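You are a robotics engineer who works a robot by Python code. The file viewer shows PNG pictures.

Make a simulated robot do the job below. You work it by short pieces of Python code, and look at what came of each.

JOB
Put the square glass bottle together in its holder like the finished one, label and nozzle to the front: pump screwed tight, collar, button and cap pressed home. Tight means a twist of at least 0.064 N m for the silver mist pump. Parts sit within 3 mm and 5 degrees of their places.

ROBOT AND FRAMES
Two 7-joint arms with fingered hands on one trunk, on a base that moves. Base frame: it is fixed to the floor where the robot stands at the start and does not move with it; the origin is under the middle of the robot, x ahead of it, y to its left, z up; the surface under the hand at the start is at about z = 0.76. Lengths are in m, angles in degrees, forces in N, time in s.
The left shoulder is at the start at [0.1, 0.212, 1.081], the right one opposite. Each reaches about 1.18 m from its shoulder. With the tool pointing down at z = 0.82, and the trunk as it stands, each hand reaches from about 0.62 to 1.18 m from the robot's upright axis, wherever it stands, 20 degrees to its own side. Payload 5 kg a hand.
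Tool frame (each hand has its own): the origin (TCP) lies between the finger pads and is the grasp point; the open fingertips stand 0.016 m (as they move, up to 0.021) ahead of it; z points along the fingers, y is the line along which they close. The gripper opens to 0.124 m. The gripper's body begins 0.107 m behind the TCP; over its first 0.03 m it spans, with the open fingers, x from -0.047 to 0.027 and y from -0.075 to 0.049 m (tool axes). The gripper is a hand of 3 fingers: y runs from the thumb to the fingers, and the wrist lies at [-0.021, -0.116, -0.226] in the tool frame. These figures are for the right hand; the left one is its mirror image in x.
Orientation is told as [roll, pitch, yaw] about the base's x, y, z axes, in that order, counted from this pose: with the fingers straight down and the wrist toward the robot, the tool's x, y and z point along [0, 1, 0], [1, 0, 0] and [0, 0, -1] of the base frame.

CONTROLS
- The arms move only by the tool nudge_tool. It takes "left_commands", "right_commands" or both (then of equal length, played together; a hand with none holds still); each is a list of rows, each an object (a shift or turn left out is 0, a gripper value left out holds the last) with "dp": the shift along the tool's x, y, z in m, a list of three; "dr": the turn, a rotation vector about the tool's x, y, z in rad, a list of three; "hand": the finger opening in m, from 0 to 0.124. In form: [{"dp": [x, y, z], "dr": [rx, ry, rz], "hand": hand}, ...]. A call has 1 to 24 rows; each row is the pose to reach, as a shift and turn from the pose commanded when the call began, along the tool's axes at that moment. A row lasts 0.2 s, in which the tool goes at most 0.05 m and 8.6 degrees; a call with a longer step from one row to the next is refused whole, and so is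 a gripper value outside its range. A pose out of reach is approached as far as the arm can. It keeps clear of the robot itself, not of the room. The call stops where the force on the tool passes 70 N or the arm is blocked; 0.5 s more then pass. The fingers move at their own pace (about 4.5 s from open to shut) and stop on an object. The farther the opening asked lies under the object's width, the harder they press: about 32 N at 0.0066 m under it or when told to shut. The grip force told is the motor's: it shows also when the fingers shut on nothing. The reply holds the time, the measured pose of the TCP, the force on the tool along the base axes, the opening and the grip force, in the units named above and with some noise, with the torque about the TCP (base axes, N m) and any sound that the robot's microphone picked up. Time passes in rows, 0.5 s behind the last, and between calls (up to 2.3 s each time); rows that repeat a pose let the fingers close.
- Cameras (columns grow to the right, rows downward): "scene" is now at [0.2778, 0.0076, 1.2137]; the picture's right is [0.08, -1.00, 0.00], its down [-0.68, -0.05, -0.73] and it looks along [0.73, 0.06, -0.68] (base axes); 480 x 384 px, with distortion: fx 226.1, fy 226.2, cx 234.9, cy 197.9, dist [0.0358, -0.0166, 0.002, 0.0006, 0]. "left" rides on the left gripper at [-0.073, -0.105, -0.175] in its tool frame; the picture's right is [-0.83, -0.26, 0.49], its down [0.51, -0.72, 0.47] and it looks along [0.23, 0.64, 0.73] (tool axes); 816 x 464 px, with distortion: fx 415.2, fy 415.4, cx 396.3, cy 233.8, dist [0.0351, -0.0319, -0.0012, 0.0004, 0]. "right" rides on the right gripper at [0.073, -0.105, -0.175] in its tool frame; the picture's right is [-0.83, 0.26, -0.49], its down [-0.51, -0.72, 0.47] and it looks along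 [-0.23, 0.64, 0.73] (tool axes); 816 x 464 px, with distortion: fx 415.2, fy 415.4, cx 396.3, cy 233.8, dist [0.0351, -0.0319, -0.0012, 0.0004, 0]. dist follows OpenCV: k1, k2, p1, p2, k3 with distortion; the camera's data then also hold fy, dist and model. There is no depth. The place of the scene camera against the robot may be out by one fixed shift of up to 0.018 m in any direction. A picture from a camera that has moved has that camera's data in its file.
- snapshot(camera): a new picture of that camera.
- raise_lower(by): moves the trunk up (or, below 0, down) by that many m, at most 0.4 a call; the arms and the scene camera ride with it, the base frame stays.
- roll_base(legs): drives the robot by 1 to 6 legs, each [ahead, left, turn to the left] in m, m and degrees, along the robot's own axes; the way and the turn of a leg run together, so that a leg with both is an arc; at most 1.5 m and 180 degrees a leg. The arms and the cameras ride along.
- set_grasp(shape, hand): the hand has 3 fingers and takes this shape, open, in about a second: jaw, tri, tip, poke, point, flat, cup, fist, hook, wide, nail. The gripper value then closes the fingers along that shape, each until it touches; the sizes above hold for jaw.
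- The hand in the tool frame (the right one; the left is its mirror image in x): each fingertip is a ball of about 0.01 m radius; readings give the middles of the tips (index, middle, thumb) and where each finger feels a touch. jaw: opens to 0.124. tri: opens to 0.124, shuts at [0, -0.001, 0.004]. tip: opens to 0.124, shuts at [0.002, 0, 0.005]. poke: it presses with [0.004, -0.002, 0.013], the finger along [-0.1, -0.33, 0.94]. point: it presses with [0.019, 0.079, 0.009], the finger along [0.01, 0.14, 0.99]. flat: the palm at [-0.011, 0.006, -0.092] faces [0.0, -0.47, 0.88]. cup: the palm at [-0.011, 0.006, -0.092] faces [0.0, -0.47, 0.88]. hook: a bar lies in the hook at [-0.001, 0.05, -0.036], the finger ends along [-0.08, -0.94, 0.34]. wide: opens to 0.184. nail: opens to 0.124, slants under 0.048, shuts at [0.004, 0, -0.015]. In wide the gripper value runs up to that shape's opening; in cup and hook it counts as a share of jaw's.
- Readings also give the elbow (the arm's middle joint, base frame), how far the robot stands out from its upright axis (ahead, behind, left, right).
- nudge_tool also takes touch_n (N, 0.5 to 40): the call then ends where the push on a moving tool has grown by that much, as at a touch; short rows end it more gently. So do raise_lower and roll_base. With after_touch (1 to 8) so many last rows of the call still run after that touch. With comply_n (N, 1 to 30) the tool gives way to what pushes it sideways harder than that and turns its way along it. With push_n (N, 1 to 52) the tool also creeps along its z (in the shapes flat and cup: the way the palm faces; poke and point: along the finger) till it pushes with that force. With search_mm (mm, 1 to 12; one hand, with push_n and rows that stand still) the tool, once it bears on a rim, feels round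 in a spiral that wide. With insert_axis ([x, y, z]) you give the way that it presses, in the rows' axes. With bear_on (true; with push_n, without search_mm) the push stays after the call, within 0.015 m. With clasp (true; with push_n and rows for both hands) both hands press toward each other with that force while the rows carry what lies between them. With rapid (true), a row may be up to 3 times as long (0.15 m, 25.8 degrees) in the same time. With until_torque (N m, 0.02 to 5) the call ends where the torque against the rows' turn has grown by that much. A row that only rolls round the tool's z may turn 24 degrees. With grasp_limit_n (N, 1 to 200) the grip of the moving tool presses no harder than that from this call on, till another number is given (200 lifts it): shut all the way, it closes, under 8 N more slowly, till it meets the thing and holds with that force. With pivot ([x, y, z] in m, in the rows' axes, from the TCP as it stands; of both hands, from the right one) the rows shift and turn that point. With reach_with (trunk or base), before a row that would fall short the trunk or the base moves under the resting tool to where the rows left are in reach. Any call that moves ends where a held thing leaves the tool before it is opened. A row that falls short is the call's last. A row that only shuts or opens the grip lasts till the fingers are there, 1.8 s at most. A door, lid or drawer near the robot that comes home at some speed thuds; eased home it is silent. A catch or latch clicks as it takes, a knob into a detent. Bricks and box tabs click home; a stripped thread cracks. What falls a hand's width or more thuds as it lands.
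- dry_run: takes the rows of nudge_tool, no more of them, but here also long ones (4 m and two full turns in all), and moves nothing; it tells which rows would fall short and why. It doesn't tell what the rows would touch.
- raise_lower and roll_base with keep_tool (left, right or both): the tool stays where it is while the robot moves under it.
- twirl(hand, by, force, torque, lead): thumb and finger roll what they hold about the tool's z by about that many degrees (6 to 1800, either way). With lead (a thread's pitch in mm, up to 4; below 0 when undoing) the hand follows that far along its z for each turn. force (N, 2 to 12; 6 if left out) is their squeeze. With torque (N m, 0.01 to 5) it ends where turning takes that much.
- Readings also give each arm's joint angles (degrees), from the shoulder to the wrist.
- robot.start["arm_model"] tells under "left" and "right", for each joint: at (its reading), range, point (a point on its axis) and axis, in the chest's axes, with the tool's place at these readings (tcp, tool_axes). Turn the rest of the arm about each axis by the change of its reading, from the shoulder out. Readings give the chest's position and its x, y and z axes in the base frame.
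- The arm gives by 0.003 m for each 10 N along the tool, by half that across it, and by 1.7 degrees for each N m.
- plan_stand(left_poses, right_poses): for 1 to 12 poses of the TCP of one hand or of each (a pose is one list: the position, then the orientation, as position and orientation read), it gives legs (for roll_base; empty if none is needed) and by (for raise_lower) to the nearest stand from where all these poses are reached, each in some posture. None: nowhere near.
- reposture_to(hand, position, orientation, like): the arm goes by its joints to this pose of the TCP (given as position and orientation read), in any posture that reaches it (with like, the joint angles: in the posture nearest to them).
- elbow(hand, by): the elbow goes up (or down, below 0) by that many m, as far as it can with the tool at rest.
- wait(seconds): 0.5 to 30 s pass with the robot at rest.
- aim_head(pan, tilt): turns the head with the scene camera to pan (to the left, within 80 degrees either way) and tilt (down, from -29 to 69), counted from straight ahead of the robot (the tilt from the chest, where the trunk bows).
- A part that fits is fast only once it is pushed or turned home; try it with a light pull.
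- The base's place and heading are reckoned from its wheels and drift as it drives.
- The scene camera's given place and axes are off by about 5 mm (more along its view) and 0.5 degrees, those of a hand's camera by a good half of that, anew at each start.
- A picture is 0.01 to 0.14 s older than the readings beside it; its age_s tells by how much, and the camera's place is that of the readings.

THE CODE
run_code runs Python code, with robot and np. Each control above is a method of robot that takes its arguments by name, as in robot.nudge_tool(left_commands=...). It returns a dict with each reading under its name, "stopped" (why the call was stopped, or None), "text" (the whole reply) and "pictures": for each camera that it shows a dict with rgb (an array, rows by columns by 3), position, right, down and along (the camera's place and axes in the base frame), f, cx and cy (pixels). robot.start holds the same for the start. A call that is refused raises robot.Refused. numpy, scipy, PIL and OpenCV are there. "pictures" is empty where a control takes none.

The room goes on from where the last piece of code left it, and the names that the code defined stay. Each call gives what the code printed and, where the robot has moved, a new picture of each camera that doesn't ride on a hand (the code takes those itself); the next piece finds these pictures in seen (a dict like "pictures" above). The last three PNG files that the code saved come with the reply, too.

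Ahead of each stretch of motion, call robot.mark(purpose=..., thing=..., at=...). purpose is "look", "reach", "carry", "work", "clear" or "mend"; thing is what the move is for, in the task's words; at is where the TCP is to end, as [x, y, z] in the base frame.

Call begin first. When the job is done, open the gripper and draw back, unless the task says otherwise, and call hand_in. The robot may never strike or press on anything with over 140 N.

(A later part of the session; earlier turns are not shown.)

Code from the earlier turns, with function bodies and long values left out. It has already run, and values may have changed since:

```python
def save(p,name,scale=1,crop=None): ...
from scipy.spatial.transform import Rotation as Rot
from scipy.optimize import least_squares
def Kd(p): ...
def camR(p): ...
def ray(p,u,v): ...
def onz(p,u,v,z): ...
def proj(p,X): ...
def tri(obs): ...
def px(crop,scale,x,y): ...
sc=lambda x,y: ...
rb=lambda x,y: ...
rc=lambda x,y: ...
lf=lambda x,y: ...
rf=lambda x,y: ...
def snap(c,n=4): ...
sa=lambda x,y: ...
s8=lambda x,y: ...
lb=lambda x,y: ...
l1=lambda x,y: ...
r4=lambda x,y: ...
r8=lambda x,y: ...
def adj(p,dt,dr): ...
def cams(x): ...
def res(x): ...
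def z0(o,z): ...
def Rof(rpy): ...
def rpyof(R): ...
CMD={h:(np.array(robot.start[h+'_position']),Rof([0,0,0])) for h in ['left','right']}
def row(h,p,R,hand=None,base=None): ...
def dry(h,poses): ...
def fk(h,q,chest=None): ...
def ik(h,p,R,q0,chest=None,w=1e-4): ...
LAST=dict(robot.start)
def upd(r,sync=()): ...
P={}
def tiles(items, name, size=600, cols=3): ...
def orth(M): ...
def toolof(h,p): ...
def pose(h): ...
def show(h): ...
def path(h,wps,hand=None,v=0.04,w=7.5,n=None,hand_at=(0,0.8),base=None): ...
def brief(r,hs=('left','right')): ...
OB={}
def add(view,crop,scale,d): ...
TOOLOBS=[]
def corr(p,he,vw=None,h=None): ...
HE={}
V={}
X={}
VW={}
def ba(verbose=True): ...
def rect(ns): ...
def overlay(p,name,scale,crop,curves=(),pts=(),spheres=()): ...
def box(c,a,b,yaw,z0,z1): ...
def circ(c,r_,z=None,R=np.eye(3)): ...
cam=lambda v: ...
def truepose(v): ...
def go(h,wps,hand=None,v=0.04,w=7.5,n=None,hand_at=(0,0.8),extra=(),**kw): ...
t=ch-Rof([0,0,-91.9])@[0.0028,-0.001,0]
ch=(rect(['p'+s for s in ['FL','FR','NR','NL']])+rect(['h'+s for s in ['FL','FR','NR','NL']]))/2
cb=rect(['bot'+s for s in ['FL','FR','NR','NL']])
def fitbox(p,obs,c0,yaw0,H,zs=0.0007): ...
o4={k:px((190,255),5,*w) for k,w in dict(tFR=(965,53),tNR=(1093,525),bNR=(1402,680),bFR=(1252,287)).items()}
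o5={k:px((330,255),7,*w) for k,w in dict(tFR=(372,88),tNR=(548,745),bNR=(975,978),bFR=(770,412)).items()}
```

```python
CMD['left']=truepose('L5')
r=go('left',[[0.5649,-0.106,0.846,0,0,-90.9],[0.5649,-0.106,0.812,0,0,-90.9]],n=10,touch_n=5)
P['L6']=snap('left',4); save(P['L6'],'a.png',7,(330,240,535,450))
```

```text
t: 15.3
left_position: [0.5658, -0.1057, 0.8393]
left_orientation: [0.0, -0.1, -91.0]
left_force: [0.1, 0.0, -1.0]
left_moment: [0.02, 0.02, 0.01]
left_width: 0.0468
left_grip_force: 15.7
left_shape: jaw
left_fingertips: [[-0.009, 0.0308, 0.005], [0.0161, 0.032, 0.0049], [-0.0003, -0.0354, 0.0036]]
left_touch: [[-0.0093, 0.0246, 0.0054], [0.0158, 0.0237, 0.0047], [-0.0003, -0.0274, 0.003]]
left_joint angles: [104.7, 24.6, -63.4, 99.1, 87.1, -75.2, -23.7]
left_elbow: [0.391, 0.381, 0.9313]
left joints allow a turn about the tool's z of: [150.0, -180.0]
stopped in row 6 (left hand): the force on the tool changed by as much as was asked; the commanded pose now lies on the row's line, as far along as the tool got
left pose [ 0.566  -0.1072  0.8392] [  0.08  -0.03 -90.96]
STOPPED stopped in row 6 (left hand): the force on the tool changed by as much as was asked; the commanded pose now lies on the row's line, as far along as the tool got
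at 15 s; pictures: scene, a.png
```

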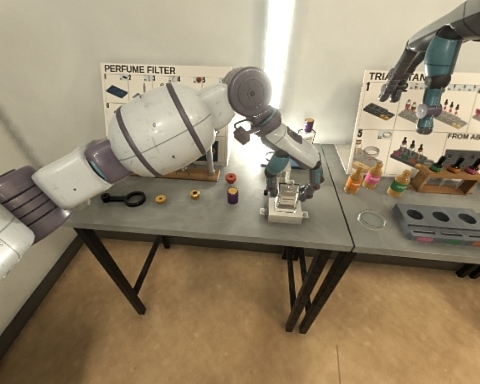

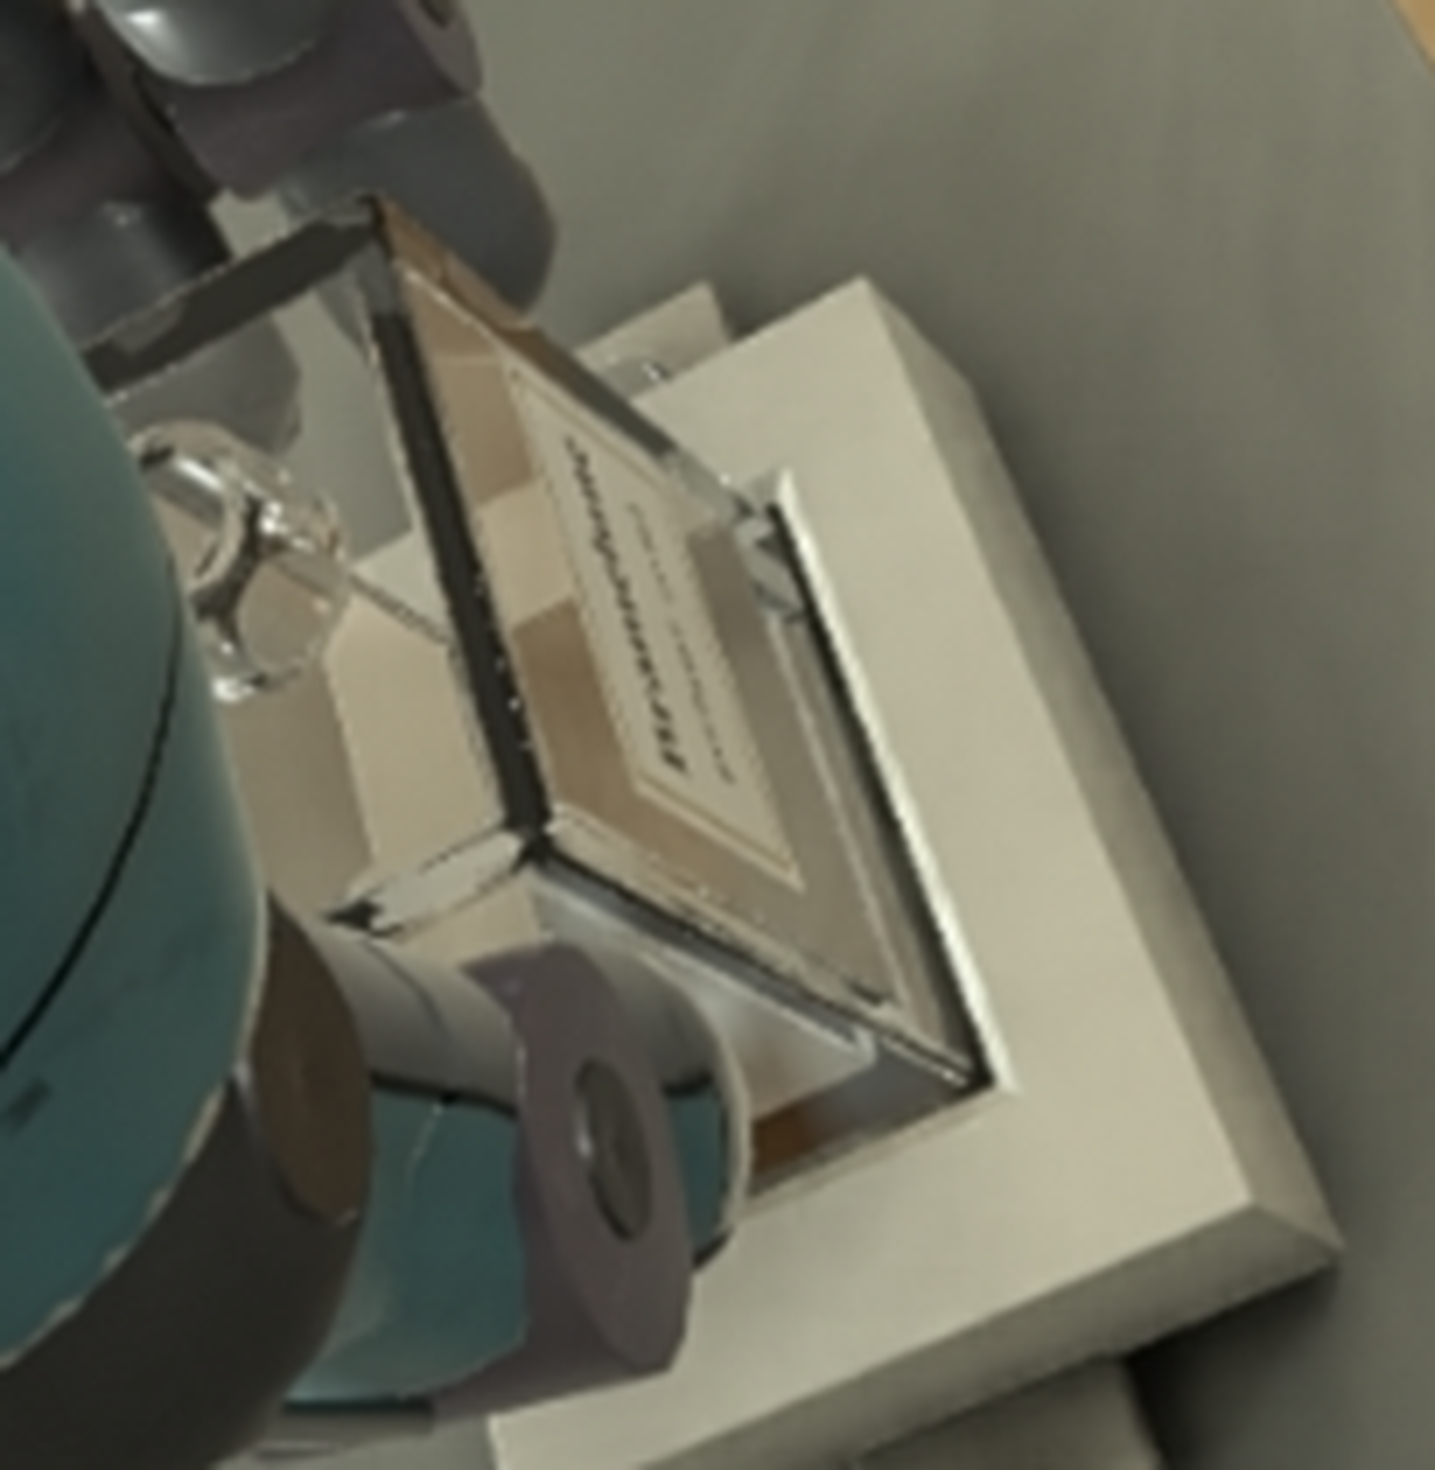

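```python
add('L6',(330,240),7,dict(hNR=(862,274),hNL=(1252,1198),pNL=(1020,1091),pNR=(787,467),ht2=(706,279)))
def resect(v,pts=None,sp=.001,sr=.0012):
    h='left' if v[0]=='L' else 'right'
    pts=pts or [(X[n],OB[n][v]) for n in OB if v in OB[n] and n in X]
    XX=np.array([a for a,b in pts]);uv=np.array([b for a,b in pts])
    s=least_squares(lambda w:np.r_[((proj(corr(P[v],HE[h],w,h),XX)-uv)/.35).ravel(),w[:3]/sp,w[3:]/sr],np.zeros(6),x_scale=.001)
    VW[v]=s.x;V[v]=corr(P[v],HE[h],s.x,h);T,R=truepose(v);print(v,'corr',np.round(s.x*1e3,1),'cost',round(s.cost,1),T,np.round(rpyof(R),2))
resect('L6')
o6={k:px((330,240),7,*w) for k,w in dict(tFR=(372,194),tNR=(546,851),bNR=(975,1084),bFR=(770,518)).items()}
for H in [.069,.070]: fitbox(V['L6'],o6,np.r_[ch[:2],truepose('L6')[0][2]+.0146],-92,H)
overlay(V['L6'],'a.png',7,(330,240,535,450),curves=box(ch,.0514,.031,-91.8,.7835,.8535))
```

```text
L6 corr [-0.4  0.8 -0.5  0.3  0.1 -0.1] cost 2.5 [ 0.5655 -0.1064  0.8386] [  0.08  -0.02 -90.97]
top [ 0.5697 -0.1044  0.8535] rpy [ -0.3915   0.7809 -92.2977] bottom [ 0.5693 -0.1034  0.7845] 2.0487937984559985
top [ 0.5698 -0.1045  0.8534] rpy [ -0.1731   0.4824 -92.3967] bottom [ 0.5696 -0.1039  0.7834] 2.8744365309927846
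at 15 s; pictures: a.png
```

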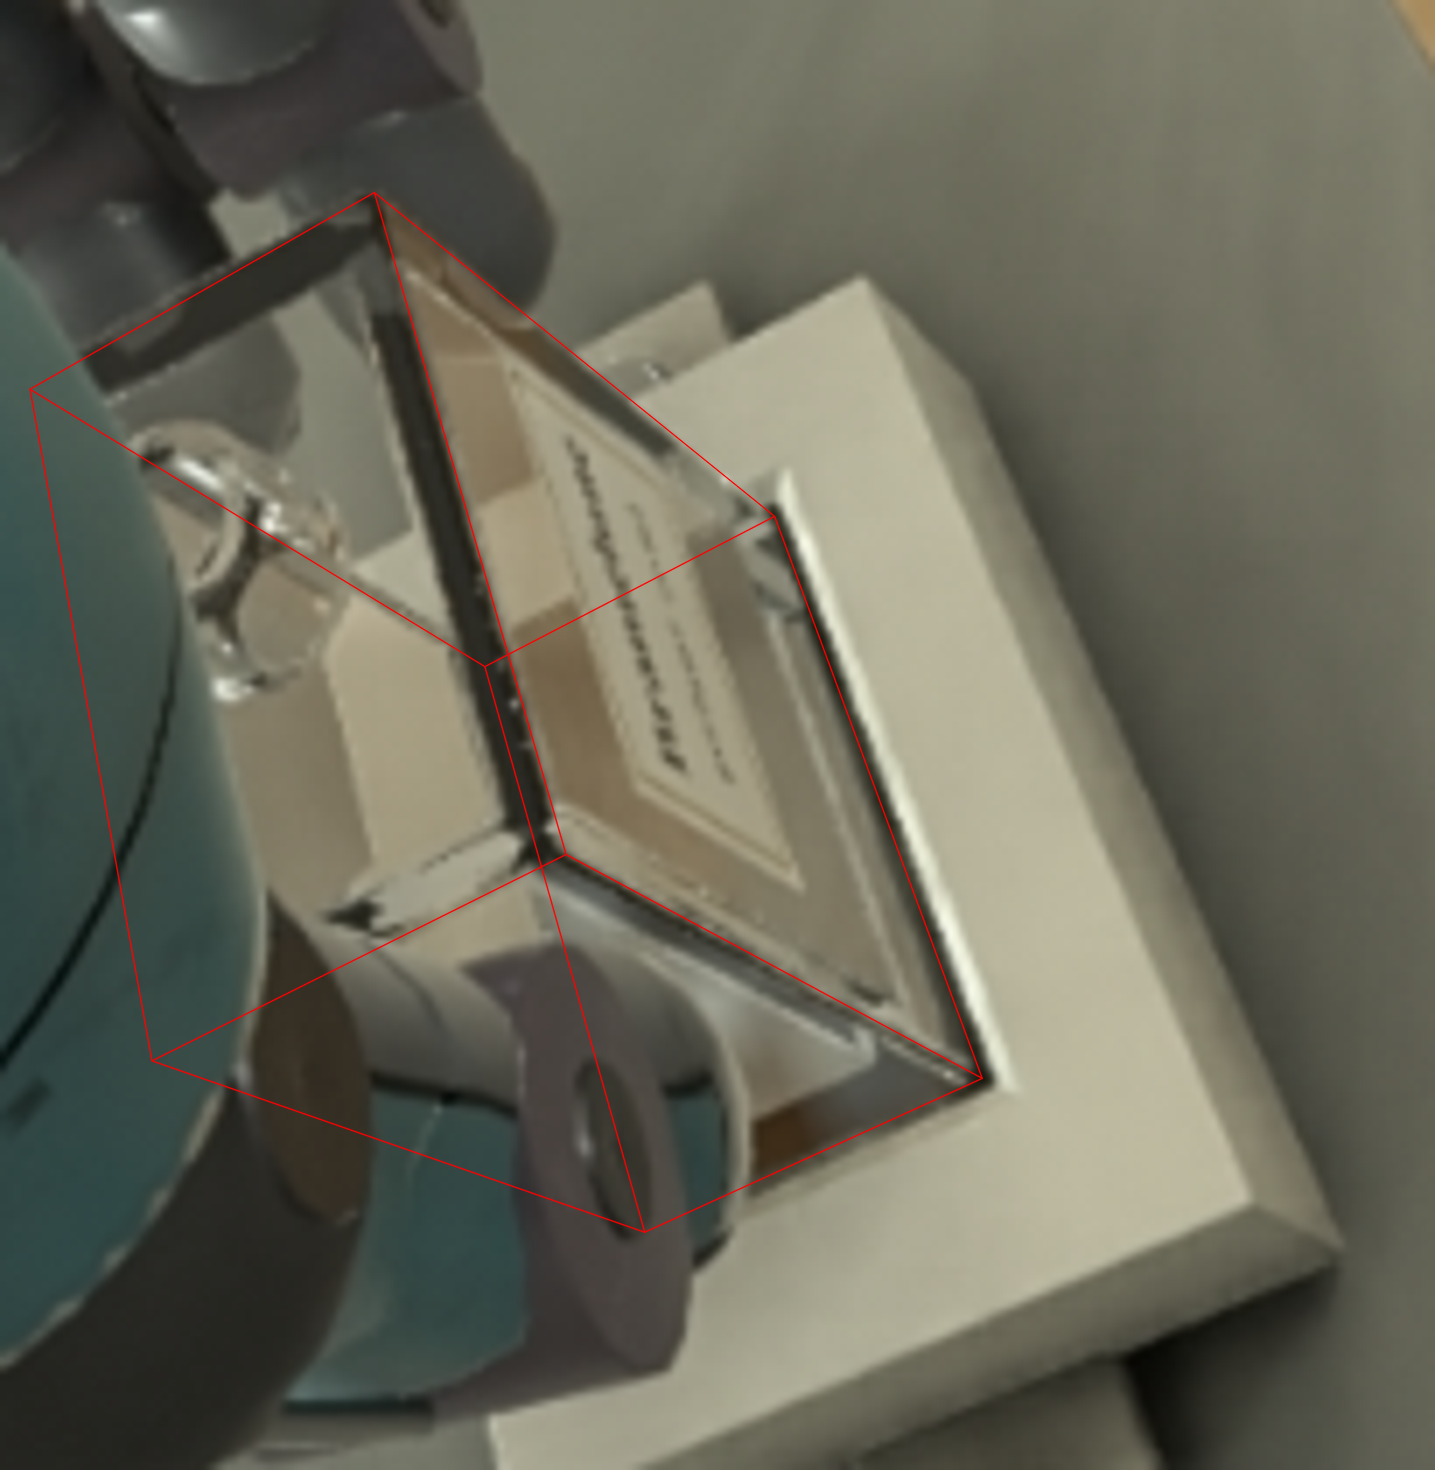

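```python
CMD['left']=truepose('L6')
r=go('left',[[0.5648,-0.1063,0.8375,0,0,-90.4],[0.5648,-0.1063,0.813,0,0,-90.4]],n=10,touch_n=8)
P['L7']=snap('left',4); save(P['L7'],'a.png',6,(330,230,535,450))
```

```text
t: 17.8
left_position: [0.5644, -0.1047, 0.8232]
left_orientation: [0.0, 0.0, -90.5]
left_force: [0.1, 0.5, 0.2]
left_moment: [-0.01, 0.04, -0.01]
left_width: 0.0466
left_grip_force: 15.8
left_shape: jaw
left_fingertips: [[-0.0081, 0.0308, 0.0048], [0.015, 0.0322, 0.0031], [-0.0003, -0.0354, 0.0036]]
left_touch: [[-0.0084, 0.0237, 0.0051], [0.0149, 0.0237, 0.0038], [-0.0002, -0.0282, 0.0027]]
left_joint angles: [103.5, 24.8, -63.6, 99.3, 85.9, -74.5, -23.7]
left_elbow: [0.3869, 0.384, 0.9194]
left joints allow a turn about the tool's z of: [150.0, -180.0]
stopped in row 10 (left hand): the force on the tool changed by as much as was asked; the commanded pose now lies on the row's line, as far along as the tool got
left pose [ 0.5652 -0.1055  0.8233] [  0.01   0.04 -90.51]
STOPPED stopped in row 10 (left hand): the force on the tool changed by as much as was asked; the commanded pose now lies on the row's line, as far along as the tool got
at 18 s; pictures: scene, a.png
```

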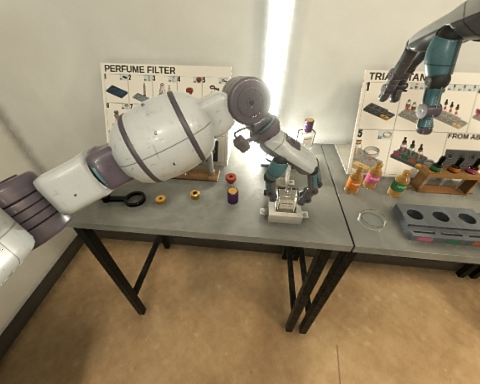

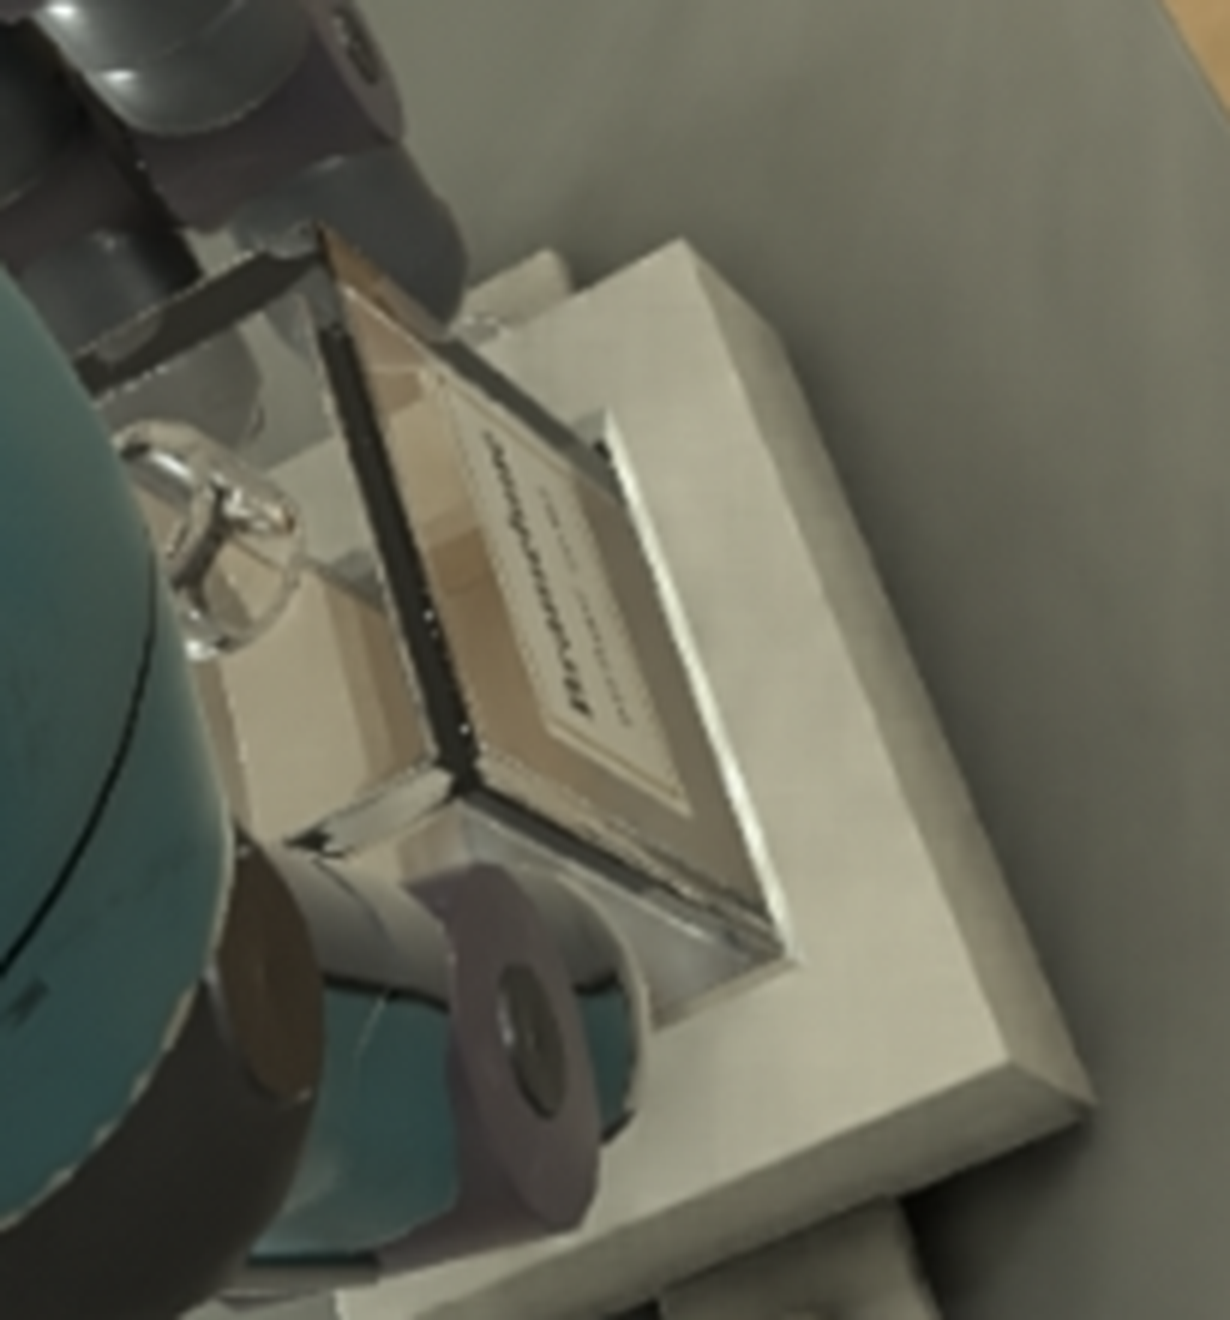

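```python
o,d=ray(V['L2'],*px((490,270),7,993,312)); c=X['pFR'][:2]+[-.0022,.0022]
s=np.linalg.lstsq(d[:2,None],c-o[:2],rcond=None)[0][0]; print('pocket floor',o+s*d)
def go2(L,Rr,hl=None,hr=None,v=0.04,w=7.5,**kw):
    n=max(len(path('left',L,v=v,w=w,base=CMD['left'])),len(path('right',Rr,v=v,w=w,base=CMD['right'])))
    a=path('left',L,hl,n=n,base=CMD['left']);b=path('right',Rr,hr,n=n,base=CMD['right'])
    d=robot.dry_run(left_commands=a,right_commands=b)
    if 'every row is in reach' not in d['text']: print(d['text']); raise RuntimeError('short')
    r=robot.nudge_tool(left_commands=a,right_commands=b,**kw);upd(r);brief(r);show('left');show('right')
    for h,W in (('left',L),('right',Rr)):
        if r['stopped']: p,R=pose(h); CMD[h]=((p+np.array(r[h+'_position']))/2,R)
        else: CMD[h]=(np.array(W[-1][:3],float),Rof(W[-1][3:]))
    return r
def release(h,width,wps,**kw):
    rows=[{'hand':width}]+path(h,wps,base=CMD[h],**kw)
    d=robot.dry_run(**{h+'_commands':rows})
    if 'every row is in reach' not in d['text']: print(d['text']); raise RuntimeError('short')
    r=robot.nudge_tool(**{h+'_commands':rows});upd(r);brief(r,[h])
    if r['stopped']: p,R=pose(h); CMD[h]=((p+np.array(r[h+'_position']))/2,R)
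    else: CMD[h]=(np.array(wps[-1][:3],float),Rof(wps[-1][3:]))
    return r
CMD['right']=truepose('R1')
dry('right',[[0.70,-0.105,0.89,0,0,25],[0.704,-0.103,0.84,0,0,25],[0.704,-0.103,0.93,0,0,25],[0.569,-0.104,0.94,0,0,25],[0.569,-0.104,0.85,0,0,25]])
robot.mark(purpose='clear',thing='square glass bottle',at=[0.565,-0.104,0.872])
r=release('left',0.068,[[0.565,-0.104,0.872,0,0,-90]],v=0.02)
assert not r['stopped']
robot.mark(purpose='reach',thing='silver mist pump',at=[0.704,-0.103,0.843])
r=robot.set_grasp(shape='tip',hand='right');upd(r)
r=go2([[0.595,0.06,0.89,0,0,-82]],[[0.66,-0.175,0.965,0,0,16],[0.697,-0.11,0.885,0,0,25]],hl=0.055,hr=0.045,v=0.03)
P['L8']=snap('left',4); save(P['L8'],'l.png',2)
P['R8']=snap('right',4); save(P['R8'],'r.png',2)
```

```text
pocket floor [ 0.5846 -0.1306  0.7668]
every row is in reach
right fingertips at the last pose, as now bent (base frame): [[0.629, -0.065, 0.846], [0.64, -0.087, 0.845], [0.503, -0.134, 0.848]]
t: 20.2
left_position: [0.5661, -0.1037, 0.8732]
left_orientation: [-0.6, 0.0, -90.1]
left_force: [-1.7, -1.4, -0.6]
left_moment: [-0.01, 0.01, -0.02]
left_width: 0.0656
left_grip_force: 0.0
left_shape: jaw
left_fingertips: [[-0.0078, 0.0436, 0.0047], [0.0153, 0.0428, 0.0051], [-0.0002, -0.045, 0.0046]]
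left_joint angles: [106.4, 24.2, -61.5, 99.3, 88.2, -77.5, -21.3]
left_elbow: [0.3942, 0.3808, 0.9451]
left joints allow a turn about the tool's z of: [150.0, -180.0]
t: 23.8
left_position: [0.5967, 0.0609, 0.8892]
left_orientation: [-0.5, -0.2, -81.9]
left_force: [0.5, 0.1, 0.6]
left_moment: [-0.02, -0.02, -0.02]
left_width: 0.054
left_grip_force: 0.0
left_shape: jaw
left_fingertips: [[-0.0079, 0.0367, 0.0051], [0.0146, 0.0374, 0.0049], [0.0005, -0.0391, 0.0045]]
left_joint angles: [104.6, 39.6, -55.7, 102.1, 93.4, -79.0, -25.3]
left_elbow: [0.3339, 0.4926, 0.9531]
right_position: [0.6971, -0.1088, 0.8846]
right_orientation: [-0.2, 0.0, 24.9]
right_force: [0.4, 0.7, 0.3]
right_moment: [0.05, -0.03, 0.01]
right_width: 0.042
right_grip_force: 0.0
right_shape: tip
right_fingertips: [[-0.0005, 0.0327, 0.0049], [-0.0129, -0.0054, -0.0571], [-0.0005, -0.0341, 0.0045]]
right_joint angles: [101.4, 38.2, -51.6, 102.6, -123.4, 82.1, -153.3]
right_elbow: [0.3397, -0.4854, 0.9358]
left joints allow a turn about the tool's z of: [150.0, -160.0]
right joints allow a turn about the tool's z of: [340.0, -10.0]
left pose [0.5965 0.0588 0.8891] [ -0.42  -0.1  -81.96]
right pose [ 0.6973 -0.1091  0.8851] [-0.24  0.02 24.75]
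at 24 s; pictures: scene, l.png, r.png
```

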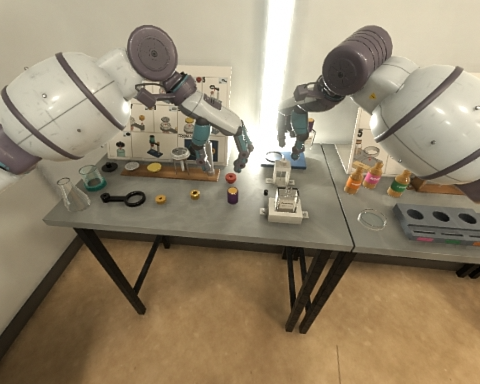

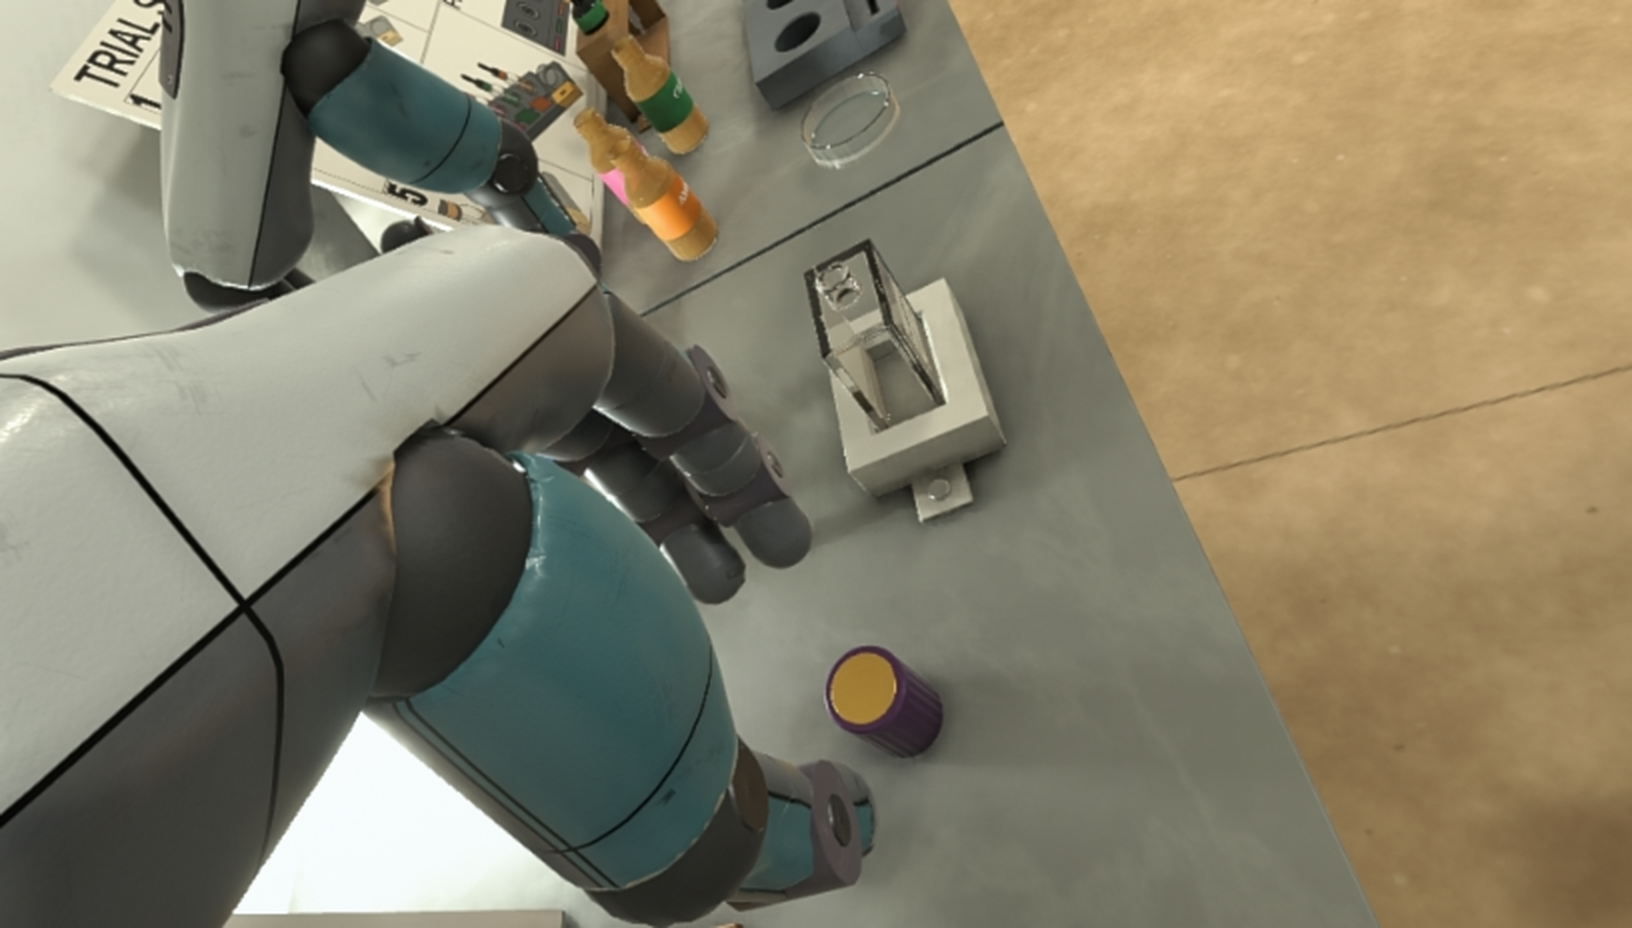

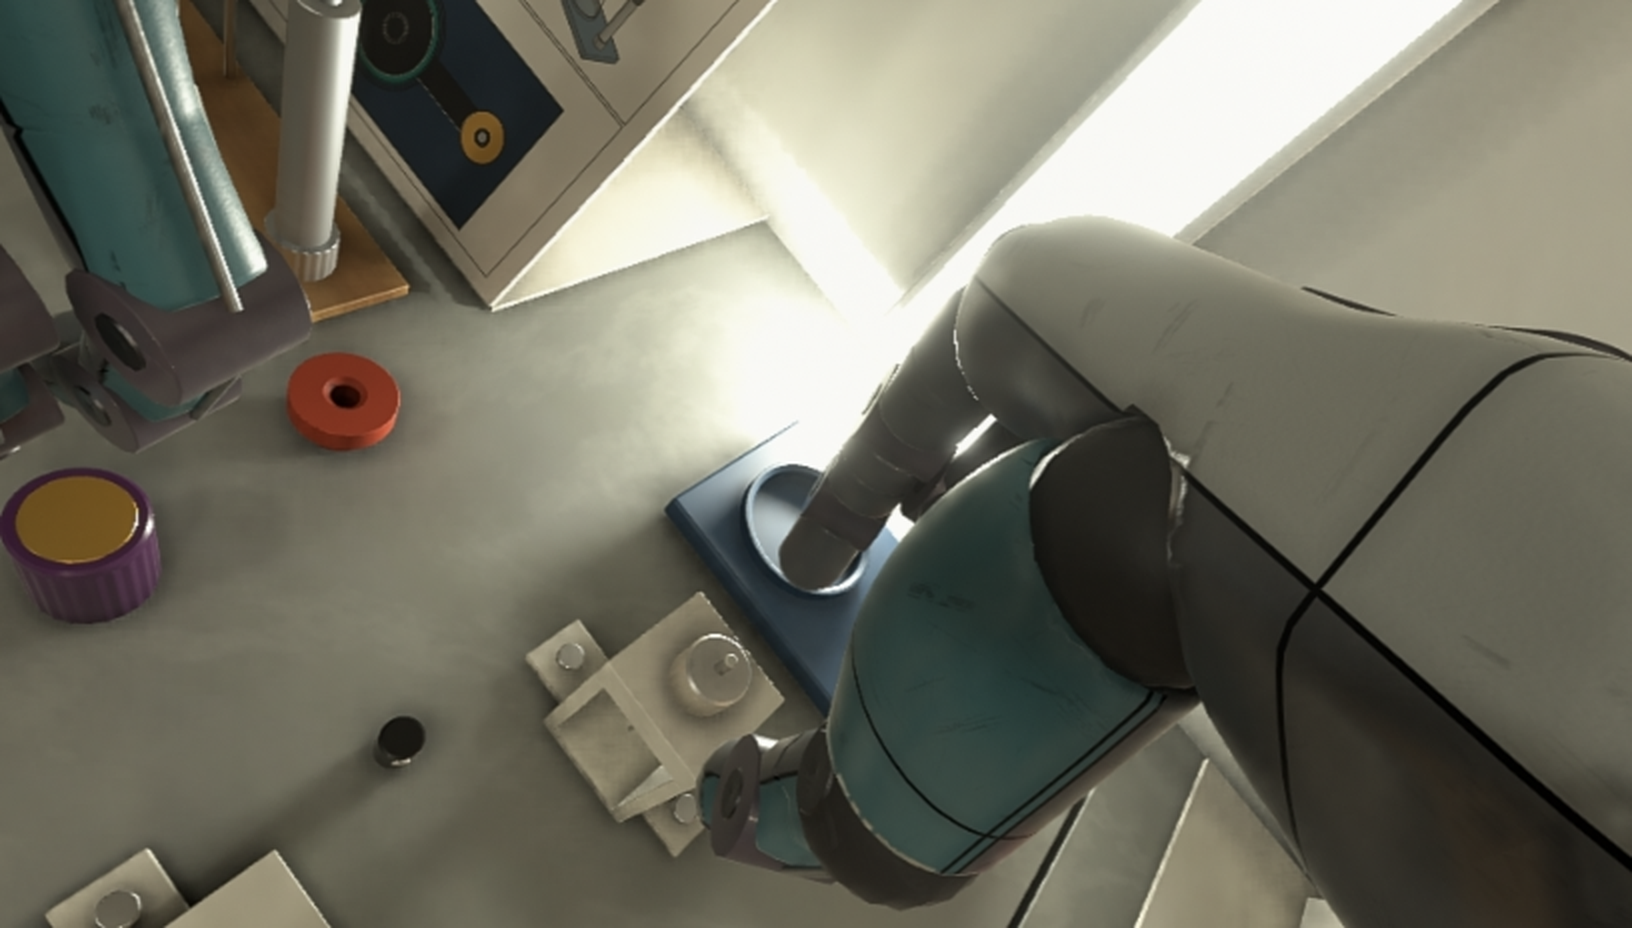

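```python
save(P['R8'],'a.png',7,(175,240,440,440))
save(P['L8'],'b.png',9,(390,110,510,270))
save(P['R8'],'c.png',4,(0,130,230,464))
```

```text
at 24 s; pictures: a.png, b.png, c.png
```

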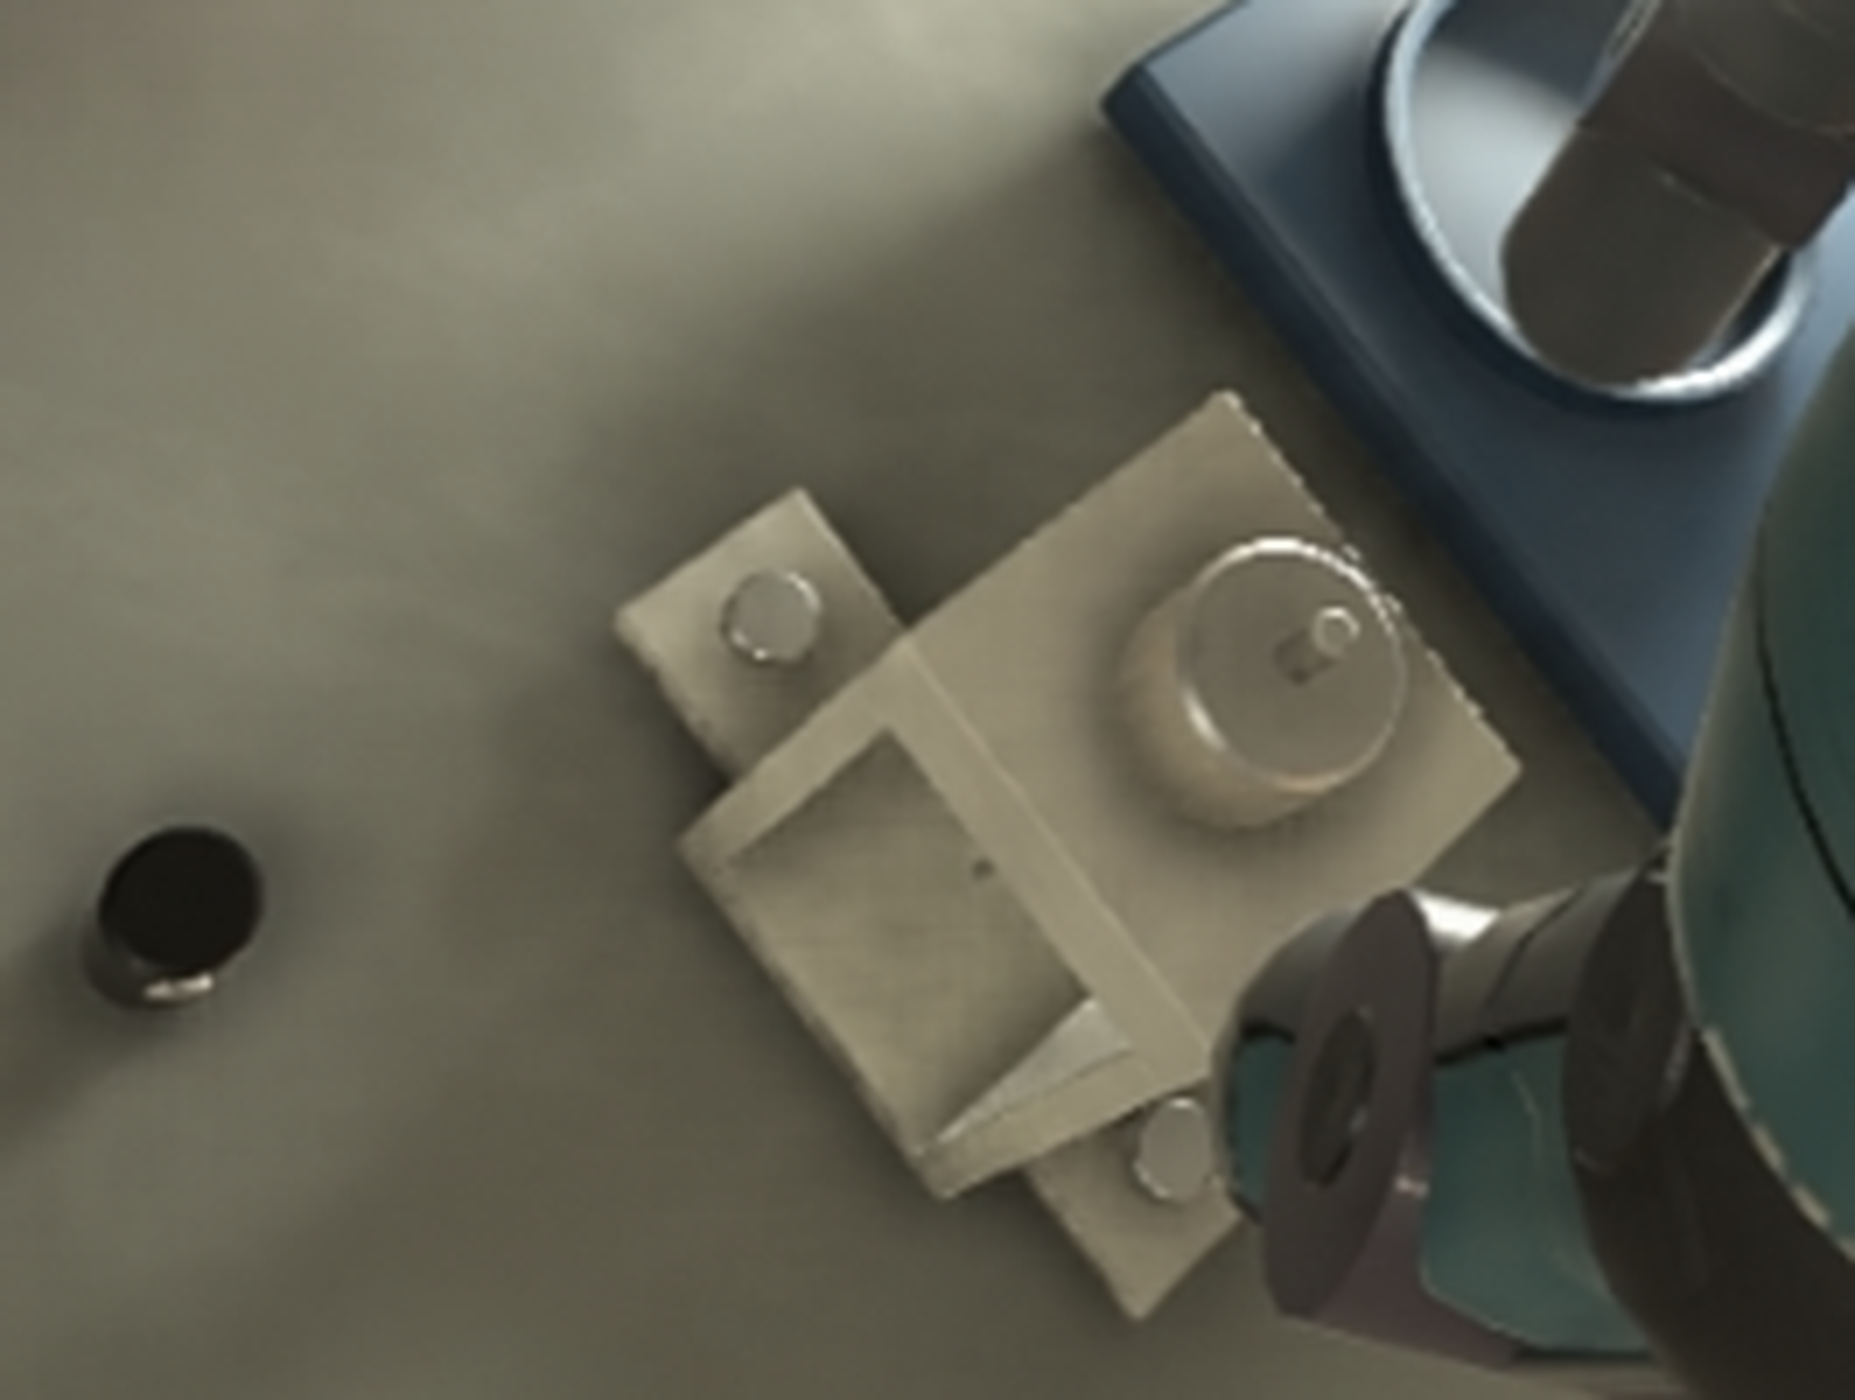

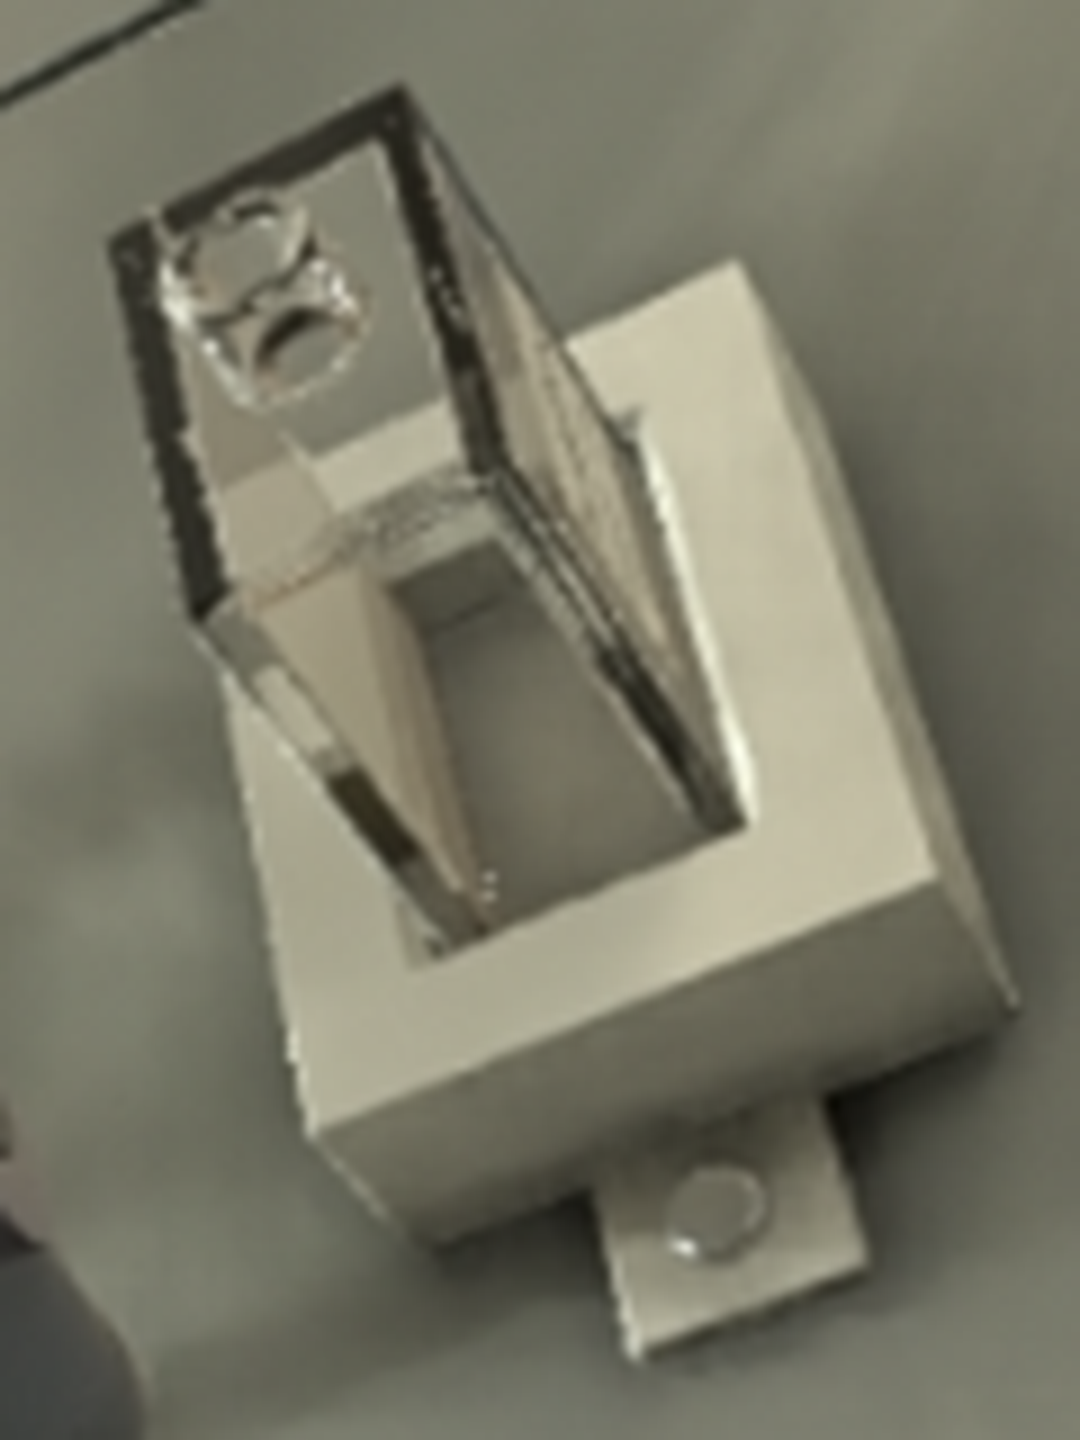

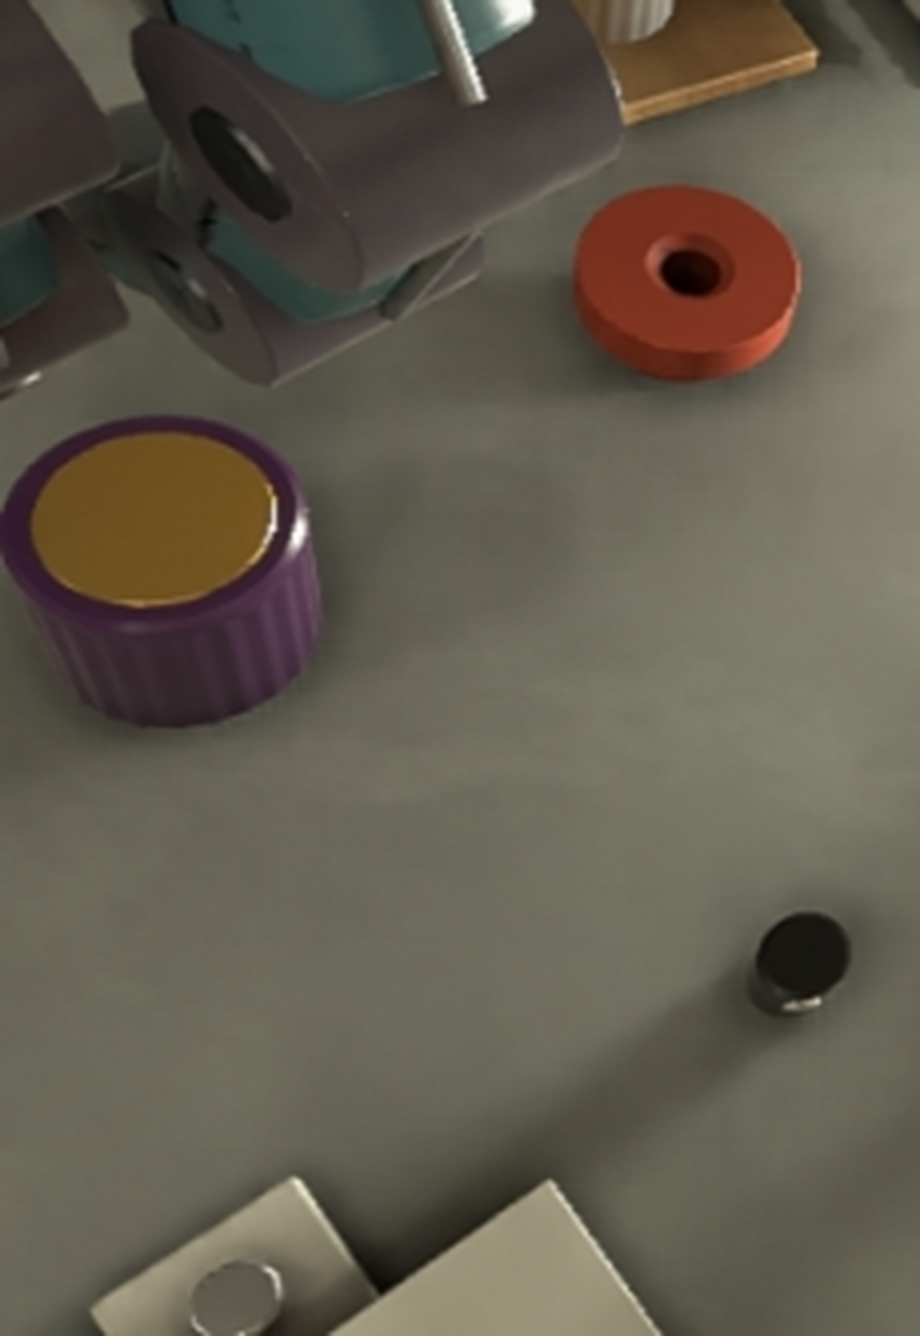

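```python
add('R8',(175,240),7,dict(b1=(1137,64),stFL=(1227,386),stFR=(1524,770),stNL=(903,637),stem=(1334,629),pump=(1295,661),tab3=(800,485),tab4=(612,616),tab2=(1138,1321),sscrL=(772,616),button=(181,896),tube=(976,871)))
add('R8',(0,130),4,dict(red=(689,266),cap=(154,519),hFL=(552,1179),ht3=(297,1174),ht4=(89,1311),hscrL=(236,1298),wood1=(818,52)))
add('L8',(390,110),9,dict(hNR=(737,256),hNL=(937,872),hFL=(310,1137),pNL=(760,822),pFL=(413,968),ht4=(871,1259),ht3=(631,1360),hscrL=(717,1209)))
add('L8',(0,0),2,dict(cap=(863.5,688)))
add('L2',(425,90),7,dict(tube=(640,1010)));add('R1',(85,165),8,dict(tube=(472,553)))
TOOLOBS.append(('right',[-0.0005,0.0327,0.0049],px((175,240),7,1628,255),2.0))
ba(['stem','pump','button','cap','tab1','tube','stFL'])
ch=(rect(['p'+s for s in ['FL','FR','NR','NL']])+rect(['h'+s for s in ['FL','FR','NR','NL']]))/2
o8={k:px((390,110),9,*w) for k,w in dict(tFR=(403,78),tFL=(103,238),tNL=(192,624),tNR=(499,470)).items()}
xb=fitbox(V['L8'],o8,np.r_[ch[:2],X['botFL'][2]+.006],-92,.07,zs=.002)
print(truepose('R8')[0],rpyof(truepose('R8')[1]))
c=X['pump'];zs=X['stFL'][2]
T,RT=truepose('R8')
overlay(V['R8'],'a.png',9,(300,255,440,400),curves=[circ(c,.0105),circ(c,.0105,zs),circ(c,.002,X['stem'][2])],spheres=[(T+RT@np.array(t),.009) for t in LAST['right_fingertips']])
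cb=rect(['bot'+s for s in ['FL','FR','NR','NL']])
overlay(V['L3'],'b.png',16,(375,310,440,370),curves=[circ(cb,.0078),circ(cb,.0078,cb[2]+.012),circ(cb,.0055,cb[2]+.012)])
overlay(V['L8'],'c.png',16,(395,115,455,175),curves=[circ(xb[:3],.0078),circ(xb[:3],.0078,xb[2]+.012),circ(xb[:3],.0055,xb[2]+.012)])
```

```text
cost 122.4841513924718 HE mm/mrad [-2.   4.3  1.9 -1.6  2.2 -6.  -2.   4.8  1.8  1.8  0.7 -1.5 -0.7 -0.4  0.6] sd [0.5 0.5 0.9 1.5 1.3 1.3 0.7 0.7 0.8 1.7 1.8 1.5]
L0 [-0.2 -0.1  0.4 -0.6 -0.1  0.4] rms 0.19
L1 [ 0.7  0.5 -0.3  1.2 -0.9 -0. ] rms 0.25
L2 [ 0.1  0.1 -0.1 -0.7  0.   1.6] rms 0.28
L3 [-1.1 -0.7  0.3 -0.7  0.5 -1.2] rms 0.38
L4 [ 0.3  0.5 -0.   0.6  0.   0.7] rms 0.3
L5 [-0.4 -1.   0.4 -0.1  0.2 -0.6] rms 0.3
L6 [-0.4  0.3 -0.3  0.3  0.1 -0.3] rms 0.17
L8 [ 0.3  0.1 -0.4  0.5 -0.5  0. ] rms 0.28
R0 [ 0.2  0.1 -0.1  0.  -0.1 -0.7] rms 0.25
R1 [ 0.3 -0.1 -0.   0.1 -0.3  1.1] rms 0.35
R8 [ 0.1  0.   0.2 -0.3  0.2 -0.2] rms 0.26
stem [ 0.7037 -0.1031  0.8502] [0.5 0.4 1. ] 0.6
tab1 [ 0.7144 -0.1475  0.7634] [0.6 0.5 1.1] 0.2
stFL [ 0.7246 -0.082   0.8284] [0.5 0.4 1. ] 0.4
pump [ 0.704  -0.1034  0.8421] [0.5 0.4 1. ] 0.4
button [ 0.6442 -0.0579  0.7738] [0.5 0.4 1.1] 0.5
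cap [0.61   0.0363 0.7984] [0.4 0.4 1. ] 0.3
hscrL [ 0.5706 -0.0503  0.7666] [0.4 0.4 1.1] 1.0
pc [ 0.757  -0.3193  0.7639] [1.1 0.8 1.6] 1.1
tube [ 0.7045 -0.103   0.7666] [0.7 0.5 1.5] 0.3
c [ 0.5687 -0.1042  0.786 ] len x 0.03702637544265959 yaw -1.8824812368032624 len y 0.056895930419295714 yaw -1.8445038239797626
c [ 0.5689 -0.1043  0.786 ] len x 0.0641798213275159 yaw -1.6607221971181534 len y 0.0838693397099517 yaw -1.7769482400308572
top [ 0.5694 -0.1058  0.8379] rpy [ -1.0106  -0.6693 -91.3218] bottom [ 0.5682 -0.1066  0.7679] 5.681291364355762
[ 0.6974 -0.1091  0.8853] [-0.2458  0.0352 24.7424]
c [ 0.6908 -0.1858  0.8322] len x 0.05133727974016833 yaw -11.892141601943624 len y 0.030941445986555786 yaw -11.9114208334295
at 24 s; pictures: a.png, b.png, c.png
```

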